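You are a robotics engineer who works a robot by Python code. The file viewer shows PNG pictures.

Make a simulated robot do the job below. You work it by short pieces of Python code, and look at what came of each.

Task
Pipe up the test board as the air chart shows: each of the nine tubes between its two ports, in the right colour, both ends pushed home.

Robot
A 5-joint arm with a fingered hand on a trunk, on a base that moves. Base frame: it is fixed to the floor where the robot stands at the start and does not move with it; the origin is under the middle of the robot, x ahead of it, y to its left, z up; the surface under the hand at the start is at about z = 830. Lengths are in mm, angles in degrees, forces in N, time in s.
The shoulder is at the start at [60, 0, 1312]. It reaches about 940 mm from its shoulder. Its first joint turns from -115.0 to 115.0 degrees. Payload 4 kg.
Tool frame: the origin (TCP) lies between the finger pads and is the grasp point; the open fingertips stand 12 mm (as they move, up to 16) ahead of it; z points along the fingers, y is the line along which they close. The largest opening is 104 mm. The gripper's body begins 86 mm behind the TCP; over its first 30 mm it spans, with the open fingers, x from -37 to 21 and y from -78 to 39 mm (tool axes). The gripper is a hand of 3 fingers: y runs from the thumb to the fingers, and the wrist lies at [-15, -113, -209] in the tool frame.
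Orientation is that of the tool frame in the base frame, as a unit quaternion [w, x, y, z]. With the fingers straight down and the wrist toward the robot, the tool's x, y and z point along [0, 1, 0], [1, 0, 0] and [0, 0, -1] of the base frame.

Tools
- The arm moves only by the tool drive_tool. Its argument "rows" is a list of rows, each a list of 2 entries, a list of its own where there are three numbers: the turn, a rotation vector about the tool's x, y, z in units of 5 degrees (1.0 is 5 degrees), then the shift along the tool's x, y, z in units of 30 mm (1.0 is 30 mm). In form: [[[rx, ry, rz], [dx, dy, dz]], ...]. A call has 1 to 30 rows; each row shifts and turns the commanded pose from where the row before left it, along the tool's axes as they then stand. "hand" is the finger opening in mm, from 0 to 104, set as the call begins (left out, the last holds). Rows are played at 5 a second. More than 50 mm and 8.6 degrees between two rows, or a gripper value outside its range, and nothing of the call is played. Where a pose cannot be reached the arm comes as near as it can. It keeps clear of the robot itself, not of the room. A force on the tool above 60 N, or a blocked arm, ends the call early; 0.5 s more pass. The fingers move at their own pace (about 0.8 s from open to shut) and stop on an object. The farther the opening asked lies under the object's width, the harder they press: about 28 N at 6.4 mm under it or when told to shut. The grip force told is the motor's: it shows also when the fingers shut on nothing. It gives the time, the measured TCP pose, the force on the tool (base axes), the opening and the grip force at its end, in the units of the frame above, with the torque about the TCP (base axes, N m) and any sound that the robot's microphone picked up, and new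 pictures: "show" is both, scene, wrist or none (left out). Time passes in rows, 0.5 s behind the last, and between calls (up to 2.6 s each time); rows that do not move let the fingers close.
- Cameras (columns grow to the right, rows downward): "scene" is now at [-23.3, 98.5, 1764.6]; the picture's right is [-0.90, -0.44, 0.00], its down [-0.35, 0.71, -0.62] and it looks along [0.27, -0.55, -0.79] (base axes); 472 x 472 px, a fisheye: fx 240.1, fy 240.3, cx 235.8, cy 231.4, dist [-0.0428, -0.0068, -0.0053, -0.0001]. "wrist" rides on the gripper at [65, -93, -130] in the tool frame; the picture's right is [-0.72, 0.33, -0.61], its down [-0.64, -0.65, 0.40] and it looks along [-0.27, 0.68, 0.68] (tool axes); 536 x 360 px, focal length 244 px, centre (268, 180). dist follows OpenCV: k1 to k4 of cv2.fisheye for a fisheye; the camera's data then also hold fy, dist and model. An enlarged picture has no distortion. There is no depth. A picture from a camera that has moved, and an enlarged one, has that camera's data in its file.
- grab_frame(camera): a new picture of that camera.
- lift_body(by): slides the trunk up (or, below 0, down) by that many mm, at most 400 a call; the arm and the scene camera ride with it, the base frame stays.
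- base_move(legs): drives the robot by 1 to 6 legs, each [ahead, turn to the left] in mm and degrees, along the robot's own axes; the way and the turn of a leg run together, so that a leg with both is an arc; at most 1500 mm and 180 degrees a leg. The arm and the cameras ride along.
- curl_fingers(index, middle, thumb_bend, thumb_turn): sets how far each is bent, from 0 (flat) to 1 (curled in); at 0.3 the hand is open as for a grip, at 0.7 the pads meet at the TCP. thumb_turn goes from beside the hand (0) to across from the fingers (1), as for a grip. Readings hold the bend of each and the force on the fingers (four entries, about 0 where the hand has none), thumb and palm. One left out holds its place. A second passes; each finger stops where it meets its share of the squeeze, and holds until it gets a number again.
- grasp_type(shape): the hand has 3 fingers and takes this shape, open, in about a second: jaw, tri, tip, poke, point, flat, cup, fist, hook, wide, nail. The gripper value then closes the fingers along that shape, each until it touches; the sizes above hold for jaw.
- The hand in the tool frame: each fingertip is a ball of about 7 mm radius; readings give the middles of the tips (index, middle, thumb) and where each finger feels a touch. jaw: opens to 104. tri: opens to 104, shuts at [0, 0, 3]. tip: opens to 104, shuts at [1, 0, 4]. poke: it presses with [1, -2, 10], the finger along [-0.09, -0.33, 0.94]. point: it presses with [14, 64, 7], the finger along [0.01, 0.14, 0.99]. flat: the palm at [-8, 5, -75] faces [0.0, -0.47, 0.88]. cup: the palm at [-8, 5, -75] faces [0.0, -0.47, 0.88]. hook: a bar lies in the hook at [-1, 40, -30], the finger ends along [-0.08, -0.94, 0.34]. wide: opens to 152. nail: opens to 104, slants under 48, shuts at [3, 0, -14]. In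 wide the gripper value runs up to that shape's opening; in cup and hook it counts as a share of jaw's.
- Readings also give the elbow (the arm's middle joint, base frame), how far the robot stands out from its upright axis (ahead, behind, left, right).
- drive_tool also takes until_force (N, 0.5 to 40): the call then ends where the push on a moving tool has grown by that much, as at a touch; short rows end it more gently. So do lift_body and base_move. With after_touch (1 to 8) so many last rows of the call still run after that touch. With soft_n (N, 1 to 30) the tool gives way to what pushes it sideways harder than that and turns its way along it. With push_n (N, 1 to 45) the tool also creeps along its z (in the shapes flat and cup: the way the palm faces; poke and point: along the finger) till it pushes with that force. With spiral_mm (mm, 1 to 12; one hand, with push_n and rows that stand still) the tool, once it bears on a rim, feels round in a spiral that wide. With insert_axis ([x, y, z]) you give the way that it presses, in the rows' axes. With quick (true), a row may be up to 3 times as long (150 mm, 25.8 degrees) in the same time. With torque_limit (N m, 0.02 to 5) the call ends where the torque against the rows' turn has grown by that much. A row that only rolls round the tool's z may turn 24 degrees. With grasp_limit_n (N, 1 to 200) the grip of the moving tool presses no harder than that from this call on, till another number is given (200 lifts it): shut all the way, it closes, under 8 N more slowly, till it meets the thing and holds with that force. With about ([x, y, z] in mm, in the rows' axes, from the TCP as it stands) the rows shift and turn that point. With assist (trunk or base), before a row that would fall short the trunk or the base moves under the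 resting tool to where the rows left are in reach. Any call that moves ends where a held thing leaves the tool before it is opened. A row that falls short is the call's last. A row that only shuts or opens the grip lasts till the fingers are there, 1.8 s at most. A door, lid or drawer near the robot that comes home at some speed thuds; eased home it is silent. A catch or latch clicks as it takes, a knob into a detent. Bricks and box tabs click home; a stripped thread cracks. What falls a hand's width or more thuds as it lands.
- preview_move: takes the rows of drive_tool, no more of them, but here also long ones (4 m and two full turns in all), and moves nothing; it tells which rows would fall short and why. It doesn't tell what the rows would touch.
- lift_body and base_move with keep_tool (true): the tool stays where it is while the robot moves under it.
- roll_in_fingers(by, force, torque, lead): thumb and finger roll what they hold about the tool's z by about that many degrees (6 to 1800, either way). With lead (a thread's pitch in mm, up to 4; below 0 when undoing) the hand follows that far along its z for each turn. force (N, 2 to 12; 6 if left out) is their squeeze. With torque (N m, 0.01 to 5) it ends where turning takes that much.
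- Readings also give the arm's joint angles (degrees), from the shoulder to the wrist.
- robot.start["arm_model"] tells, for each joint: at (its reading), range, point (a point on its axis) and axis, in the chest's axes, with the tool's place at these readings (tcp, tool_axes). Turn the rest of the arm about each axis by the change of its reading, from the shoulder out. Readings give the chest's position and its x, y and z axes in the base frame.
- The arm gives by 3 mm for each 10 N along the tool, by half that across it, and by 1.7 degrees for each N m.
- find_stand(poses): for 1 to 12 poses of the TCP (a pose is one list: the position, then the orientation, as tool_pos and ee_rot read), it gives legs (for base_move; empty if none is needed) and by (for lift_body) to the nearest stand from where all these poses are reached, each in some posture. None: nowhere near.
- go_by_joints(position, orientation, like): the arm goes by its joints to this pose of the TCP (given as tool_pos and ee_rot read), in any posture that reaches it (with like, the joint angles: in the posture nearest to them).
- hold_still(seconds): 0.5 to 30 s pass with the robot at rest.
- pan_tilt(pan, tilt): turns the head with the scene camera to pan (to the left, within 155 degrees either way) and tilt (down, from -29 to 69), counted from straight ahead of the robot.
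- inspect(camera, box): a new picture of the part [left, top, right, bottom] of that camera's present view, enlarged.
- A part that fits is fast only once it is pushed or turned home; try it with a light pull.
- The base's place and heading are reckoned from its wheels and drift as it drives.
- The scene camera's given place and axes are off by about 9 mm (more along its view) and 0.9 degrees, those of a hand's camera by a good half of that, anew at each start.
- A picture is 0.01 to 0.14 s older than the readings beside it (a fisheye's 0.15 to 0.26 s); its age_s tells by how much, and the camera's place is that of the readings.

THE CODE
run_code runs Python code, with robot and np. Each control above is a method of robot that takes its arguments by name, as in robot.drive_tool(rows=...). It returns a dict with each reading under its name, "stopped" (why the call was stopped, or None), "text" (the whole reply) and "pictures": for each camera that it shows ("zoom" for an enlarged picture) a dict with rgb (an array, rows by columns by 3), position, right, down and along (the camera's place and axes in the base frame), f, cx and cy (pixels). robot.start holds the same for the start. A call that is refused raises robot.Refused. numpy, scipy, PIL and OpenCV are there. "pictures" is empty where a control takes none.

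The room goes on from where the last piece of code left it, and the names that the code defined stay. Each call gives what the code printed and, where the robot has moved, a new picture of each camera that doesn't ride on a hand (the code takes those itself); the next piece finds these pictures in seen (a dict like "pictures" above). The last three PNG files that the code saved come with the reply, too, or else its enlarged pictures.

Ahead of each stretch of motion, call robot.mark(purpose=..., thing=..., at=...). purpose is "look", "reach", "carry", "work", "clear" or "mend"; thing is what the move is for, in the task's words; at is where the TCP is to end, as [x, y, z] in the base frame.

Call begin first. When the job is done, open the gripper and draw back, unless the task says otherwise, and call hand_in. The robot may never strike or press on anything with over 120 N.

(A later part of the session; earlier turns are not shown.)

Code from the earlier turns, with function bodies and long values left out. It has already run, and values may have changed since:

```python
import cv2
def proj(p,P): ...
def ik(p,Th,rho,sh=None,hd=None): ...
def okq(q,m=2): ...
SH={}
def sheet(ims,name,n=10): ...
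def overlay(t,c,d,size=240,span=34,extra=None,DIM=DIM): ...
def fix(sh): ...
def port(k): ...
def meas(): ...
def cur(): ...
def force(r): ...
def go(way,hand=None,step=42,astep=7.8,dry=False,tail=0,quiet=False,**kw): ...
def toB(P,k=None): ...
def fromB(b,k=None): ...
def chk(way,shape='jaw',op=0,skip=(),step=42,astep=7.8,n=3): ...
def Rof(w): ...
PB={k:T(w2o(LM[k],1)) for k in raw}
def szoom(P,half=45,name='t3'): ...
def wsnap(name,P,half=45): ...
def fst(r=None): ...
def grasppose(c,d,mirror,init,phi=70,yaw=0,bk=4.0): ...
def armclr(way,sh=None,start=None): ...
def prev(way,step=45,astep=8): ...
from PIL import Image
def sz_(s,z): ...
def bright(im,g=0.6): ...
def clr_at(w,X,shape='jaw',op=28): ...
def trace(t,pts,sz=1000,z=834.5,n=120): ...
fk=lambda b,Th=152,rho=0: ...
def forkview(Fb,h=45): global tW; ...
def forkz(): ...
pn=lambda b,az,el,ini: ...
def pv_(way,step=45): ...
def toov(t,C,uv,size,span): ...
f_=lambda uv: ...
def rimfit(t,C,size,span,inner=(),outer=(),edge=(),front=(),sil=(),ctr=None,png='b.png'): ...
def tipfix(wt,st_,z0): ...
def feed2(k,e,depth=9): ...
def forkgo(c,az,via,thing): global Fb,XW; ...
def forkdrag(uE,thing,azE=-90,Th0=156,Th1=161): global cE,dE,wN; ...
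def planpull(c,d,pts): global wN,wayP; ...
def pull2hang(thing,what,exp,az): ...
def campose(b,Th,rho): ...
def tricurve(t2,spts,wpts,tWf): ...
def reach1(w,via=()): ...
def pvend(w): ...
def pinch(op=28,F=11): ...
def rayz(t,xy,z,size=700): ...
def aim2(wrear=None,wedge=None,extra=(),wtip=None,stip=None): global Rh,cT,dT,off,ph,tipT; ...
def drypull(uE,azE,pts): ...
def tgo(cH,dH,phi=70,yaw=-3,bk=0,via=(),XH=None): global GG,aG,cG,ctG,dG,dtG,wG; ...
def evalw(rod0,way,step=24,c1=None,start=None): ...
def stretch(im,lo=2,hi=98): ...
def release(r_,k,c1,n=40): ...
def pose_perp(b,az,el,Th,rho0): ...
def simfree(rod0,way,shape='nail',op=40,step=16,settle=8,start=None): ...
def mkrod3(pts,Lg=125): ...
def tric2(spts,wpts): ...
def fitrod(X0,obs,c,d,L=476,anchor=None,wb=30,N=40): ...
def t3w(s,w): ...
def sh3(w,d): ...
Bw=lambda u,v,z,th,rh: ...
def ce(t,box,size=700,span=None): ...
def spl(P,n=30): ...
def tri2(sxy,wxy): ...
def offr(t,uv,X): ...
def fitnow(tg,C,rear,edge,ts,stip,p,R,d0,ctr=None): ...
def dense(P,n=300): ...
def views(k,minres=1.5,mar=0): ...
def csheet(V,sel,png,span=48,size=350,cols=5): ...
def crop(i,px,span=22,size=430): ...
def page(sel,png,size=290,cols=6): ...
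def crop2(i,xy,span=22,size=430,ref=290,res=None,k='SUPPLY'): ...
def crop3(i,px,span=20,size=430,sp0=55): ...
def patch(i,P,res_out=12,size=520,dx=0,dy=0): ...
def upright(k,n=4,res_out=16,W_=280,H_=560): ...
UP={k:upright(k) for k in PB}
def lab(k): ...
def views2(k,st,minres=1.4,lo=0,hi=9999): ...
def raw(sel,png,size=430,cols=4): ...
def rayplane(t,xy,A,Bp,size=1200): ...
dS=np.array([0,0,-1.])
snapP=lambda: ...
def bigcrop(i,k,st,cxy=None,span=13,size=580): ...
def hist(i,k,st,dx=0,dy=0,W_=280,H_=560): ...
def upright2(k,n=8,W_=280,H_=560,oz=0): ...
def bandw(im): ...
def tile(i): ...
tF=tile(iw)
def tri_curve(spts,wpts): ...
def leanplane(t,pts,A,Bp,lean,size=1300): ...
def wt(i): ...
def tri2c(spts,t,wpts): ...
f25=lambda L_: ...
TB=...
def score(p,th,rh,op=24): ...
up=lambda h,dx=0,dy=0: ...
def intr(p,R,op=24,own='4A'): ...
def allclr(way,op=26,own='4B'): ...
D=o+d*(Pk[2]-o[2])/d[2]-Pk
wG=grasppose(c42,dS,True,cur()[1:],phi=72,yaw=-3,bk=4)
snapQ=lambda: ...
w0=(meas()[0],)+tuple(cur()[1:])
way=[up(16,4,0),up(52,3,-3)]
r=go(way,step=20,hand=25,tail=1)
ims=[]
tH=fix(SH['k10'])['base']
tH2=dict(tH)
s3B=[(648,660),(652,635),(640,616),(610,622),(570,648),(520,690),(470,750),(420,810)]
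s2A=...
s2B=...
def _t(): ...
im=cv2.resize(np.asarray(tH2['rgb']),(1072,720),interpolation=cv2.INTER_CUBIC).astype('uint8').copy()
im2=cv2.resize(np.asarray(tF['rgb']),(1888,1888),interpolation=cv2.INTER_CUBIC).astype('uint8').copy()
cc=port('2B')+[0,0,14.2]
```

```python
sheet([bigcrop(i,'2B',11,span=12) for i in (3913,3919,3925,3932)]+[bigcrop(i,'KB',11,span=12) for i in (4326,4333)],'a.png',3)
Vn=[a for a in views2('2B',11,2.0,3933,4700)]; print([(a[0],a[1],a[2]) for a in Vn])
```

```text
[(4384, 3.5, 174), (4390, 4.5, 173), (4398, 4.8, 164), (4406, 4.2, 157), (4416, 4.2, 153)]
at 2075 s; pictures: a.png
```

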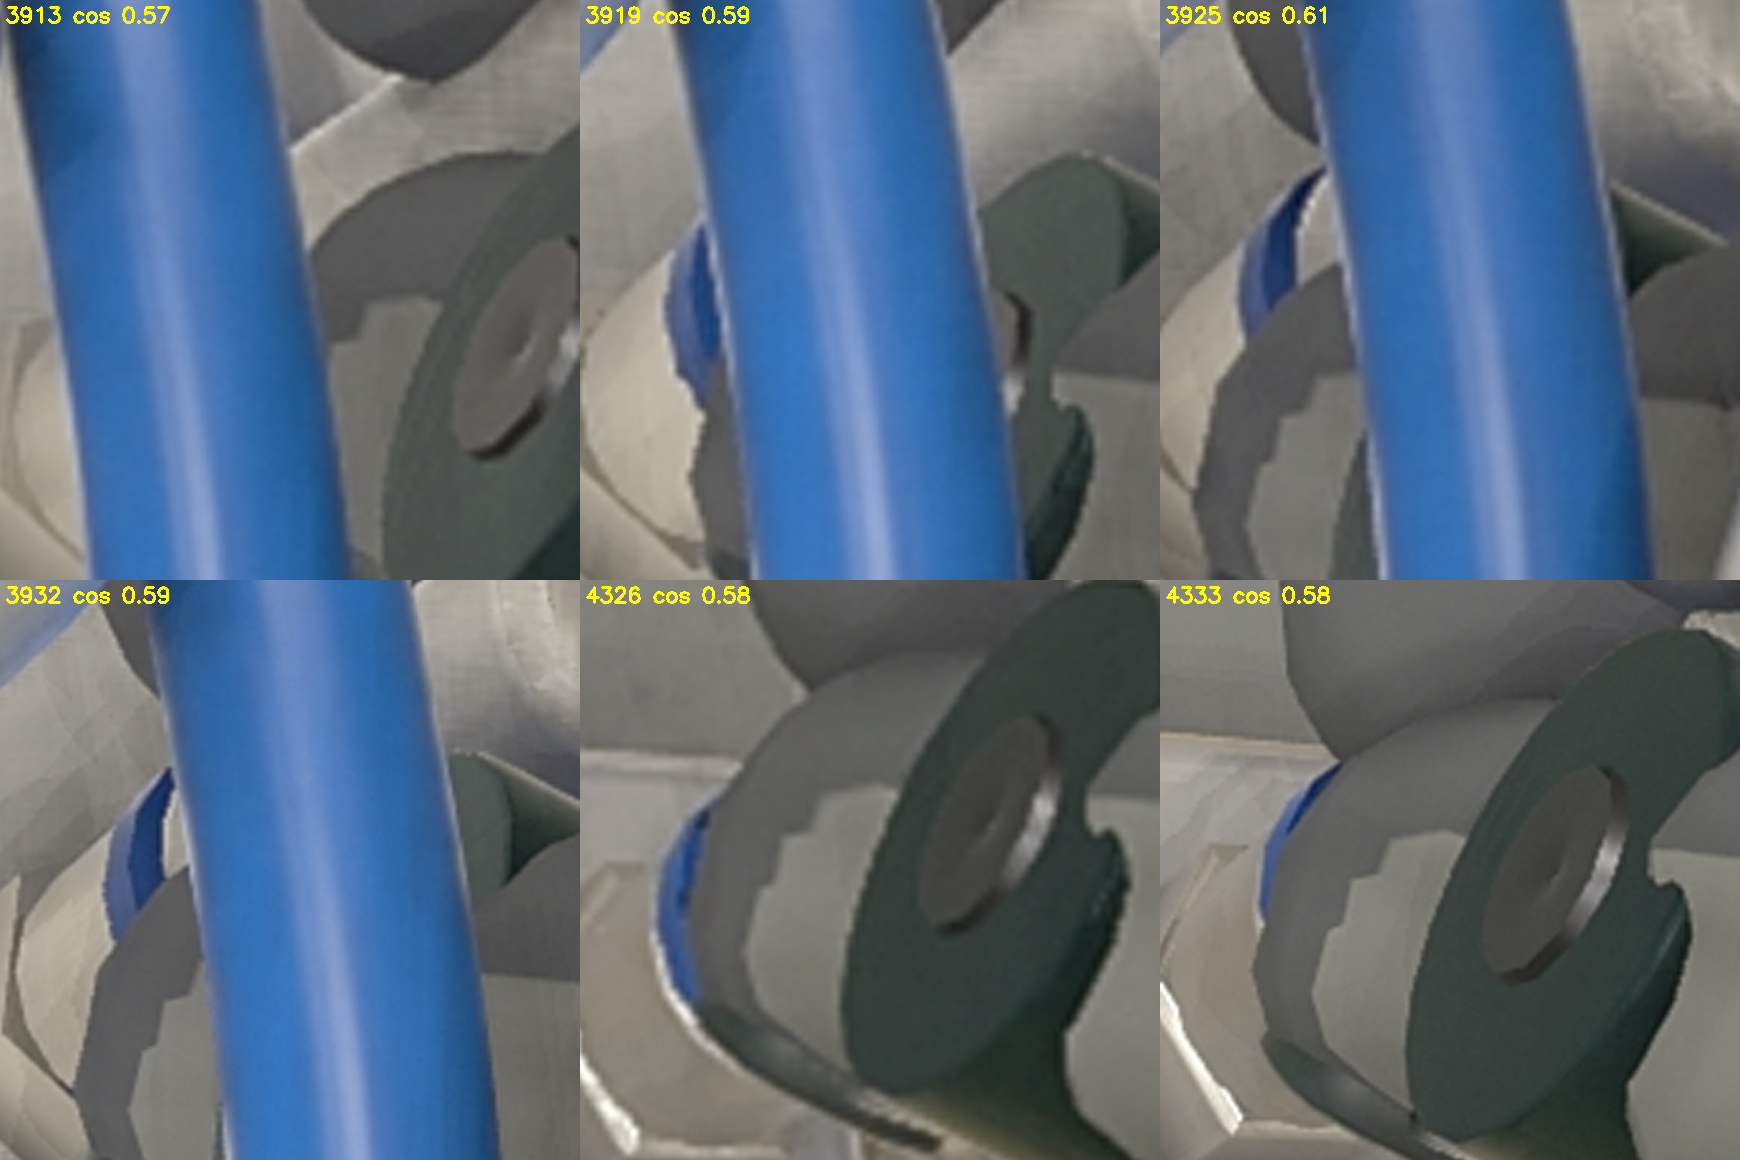

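```python
way=[Bw(350,388,1025,137,-27),Bw(335,380,1085,137,-24),Bw(305,290,1115,138,-16),Bw(330,160,1085,138,-6),Bw(440,70,1030,138,4)]
allclr(way,26); chk(way,op=26,skip=tuple(PB)); armclr(way); assert prev(way)
robot.mark(purpose='clear',thing='test board',at=[float(x) for x in way[-1][0]])
r=go(way[:3],step=30,hand=26,quiet=True); print(r['stopped'],force(r).round(1)); assert not r['stopped'] and np.linalg.norm(force(r))<2.5
r=go(way[3:],step=40,hand=80,tail=1)
t2=szoom(fromB([290,420,900]),345,'k11')
Image.fromarray(cv2.resize(np.asarray(t2['rgb']),(1300,1300),interpolation=cv2.INTER_CUBIC).astype('uint8')).save('a.png')
```

```text
{'4A': (17, 'middle', 1029, [359.0, 391.0, 979.0]), '4B': (10, 'thumb', 993, [356.0, 390.0, 994.0])}
14 rows; least [(101.7, 'thumb-valves', 0), (140.1, 'thumb-valves', 1), (178.1, 'thumb-valves', 2)] IK bad [] q end [ 27.  29. 111.  -2.   4.]
arm clearance [(276, [360.0, 391.0, 975.0]), (283, [358.0, 391.0, 982.0])]
13 every row is in reach
None [ 0.5 -0.3  0.4]
t 2079.8 uvz [ 468.1   54.3 1030.5] Th 138.3 rho 4.0 off 0.00 F [-0.5  0.  -0.4] gap 79.4 grip 0.1 sh [ -80. -151. 1199.] hd 46.2 q [ 27.4  29.2 110.9  -1.8   3.9] None
  err [-1.  -1.2  0.5] 0.31 deg ff [0. 0. 0. 0. 0. 0.]
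at 2080 s; pictures: scene, a.png
```

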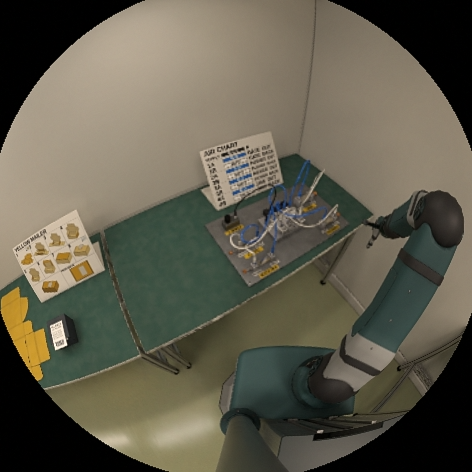

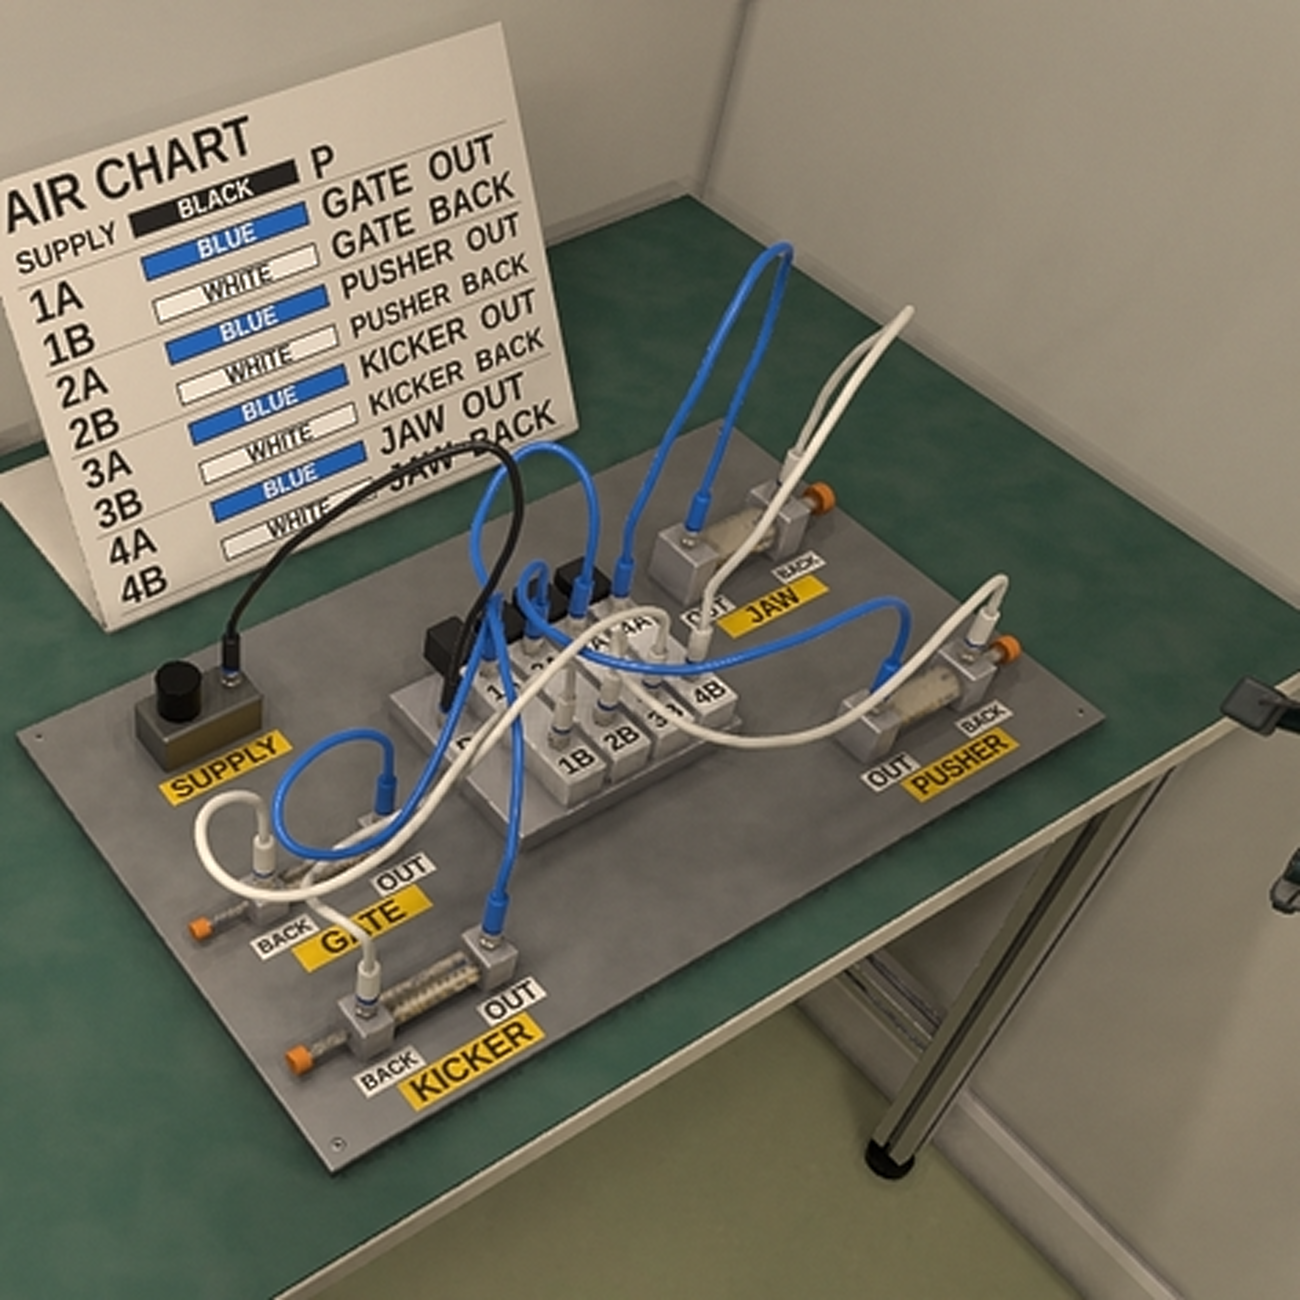

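```python
for k in PB: UP[k]=upright2(k,4)
ks=list(PB)
sheet([cv2.resize(lab(k),(190,380)) for k in ks],'a.png',9)
ims=[]
for k in ('PO','PB'):
    t=wsnap('k10',port(k)+[0,0,8],26); ims.append(bright(overlay(t,port(k)+[0,0,8],None,500,24),0.8))
sheet(ims,'b.png',2)
```

```text
at 2080 s; pictures: a.png, b.png
```

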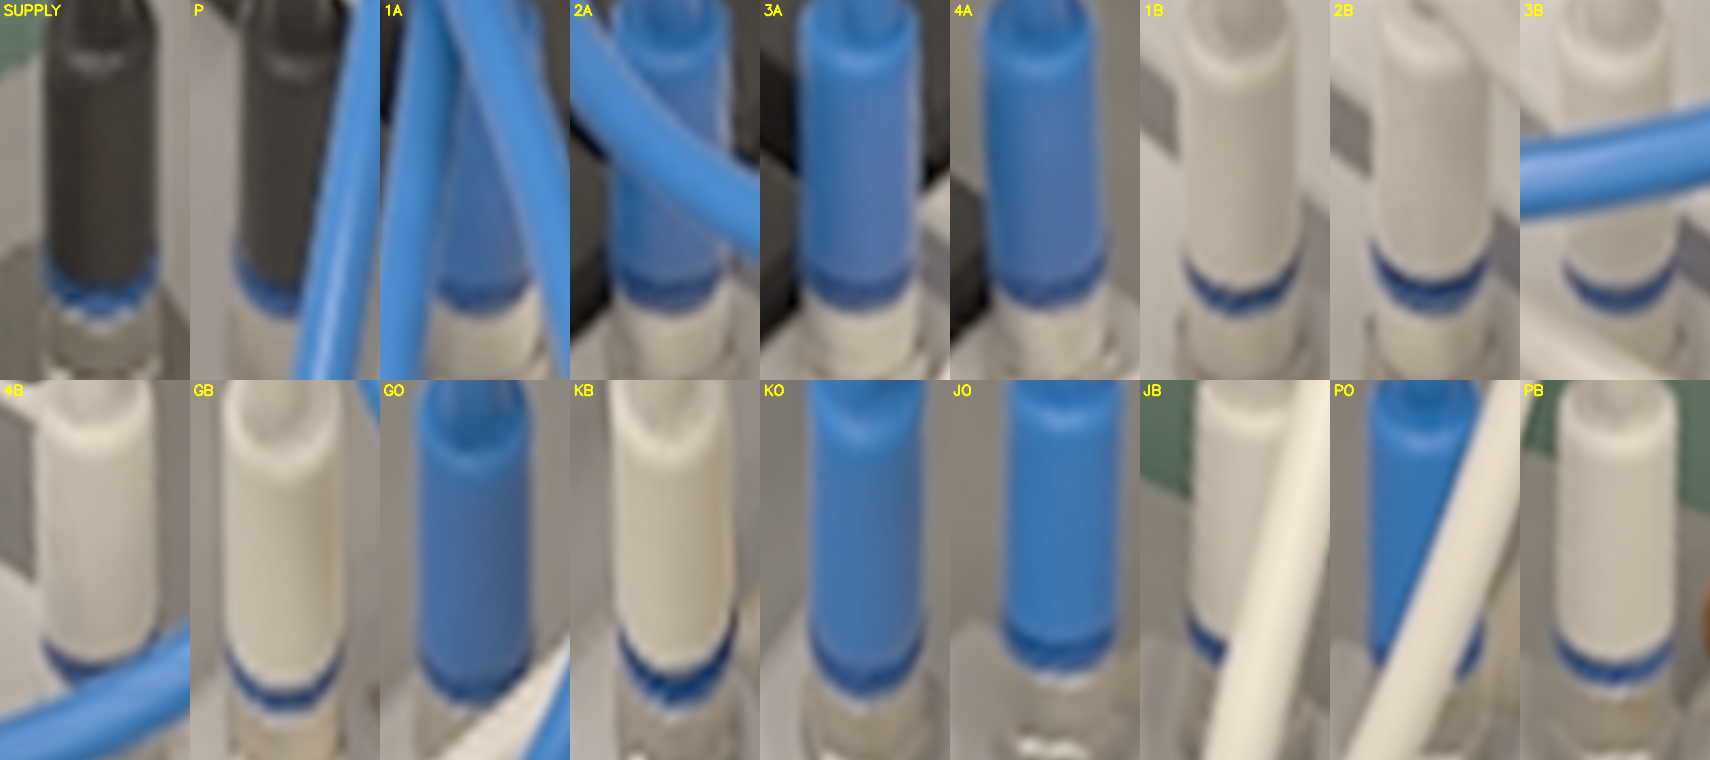

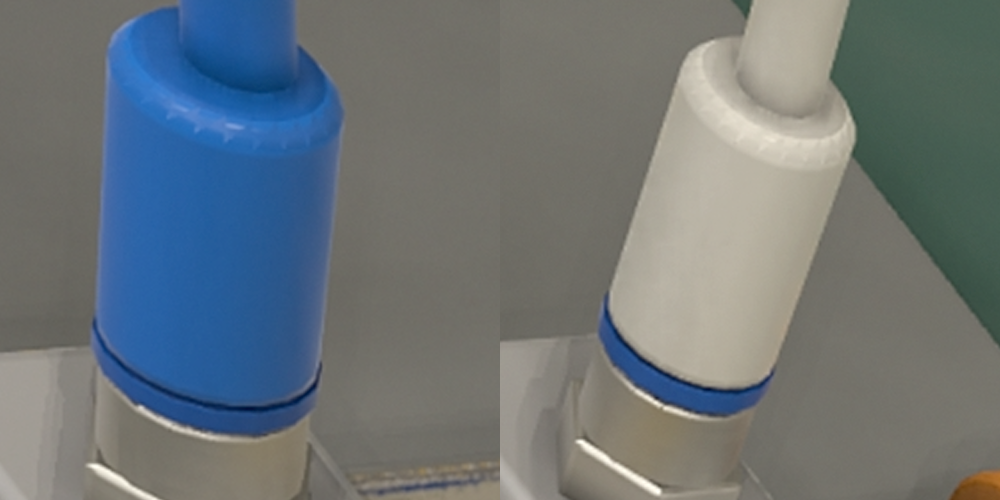

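Request:
hand_in()

```text
Handed in.
```

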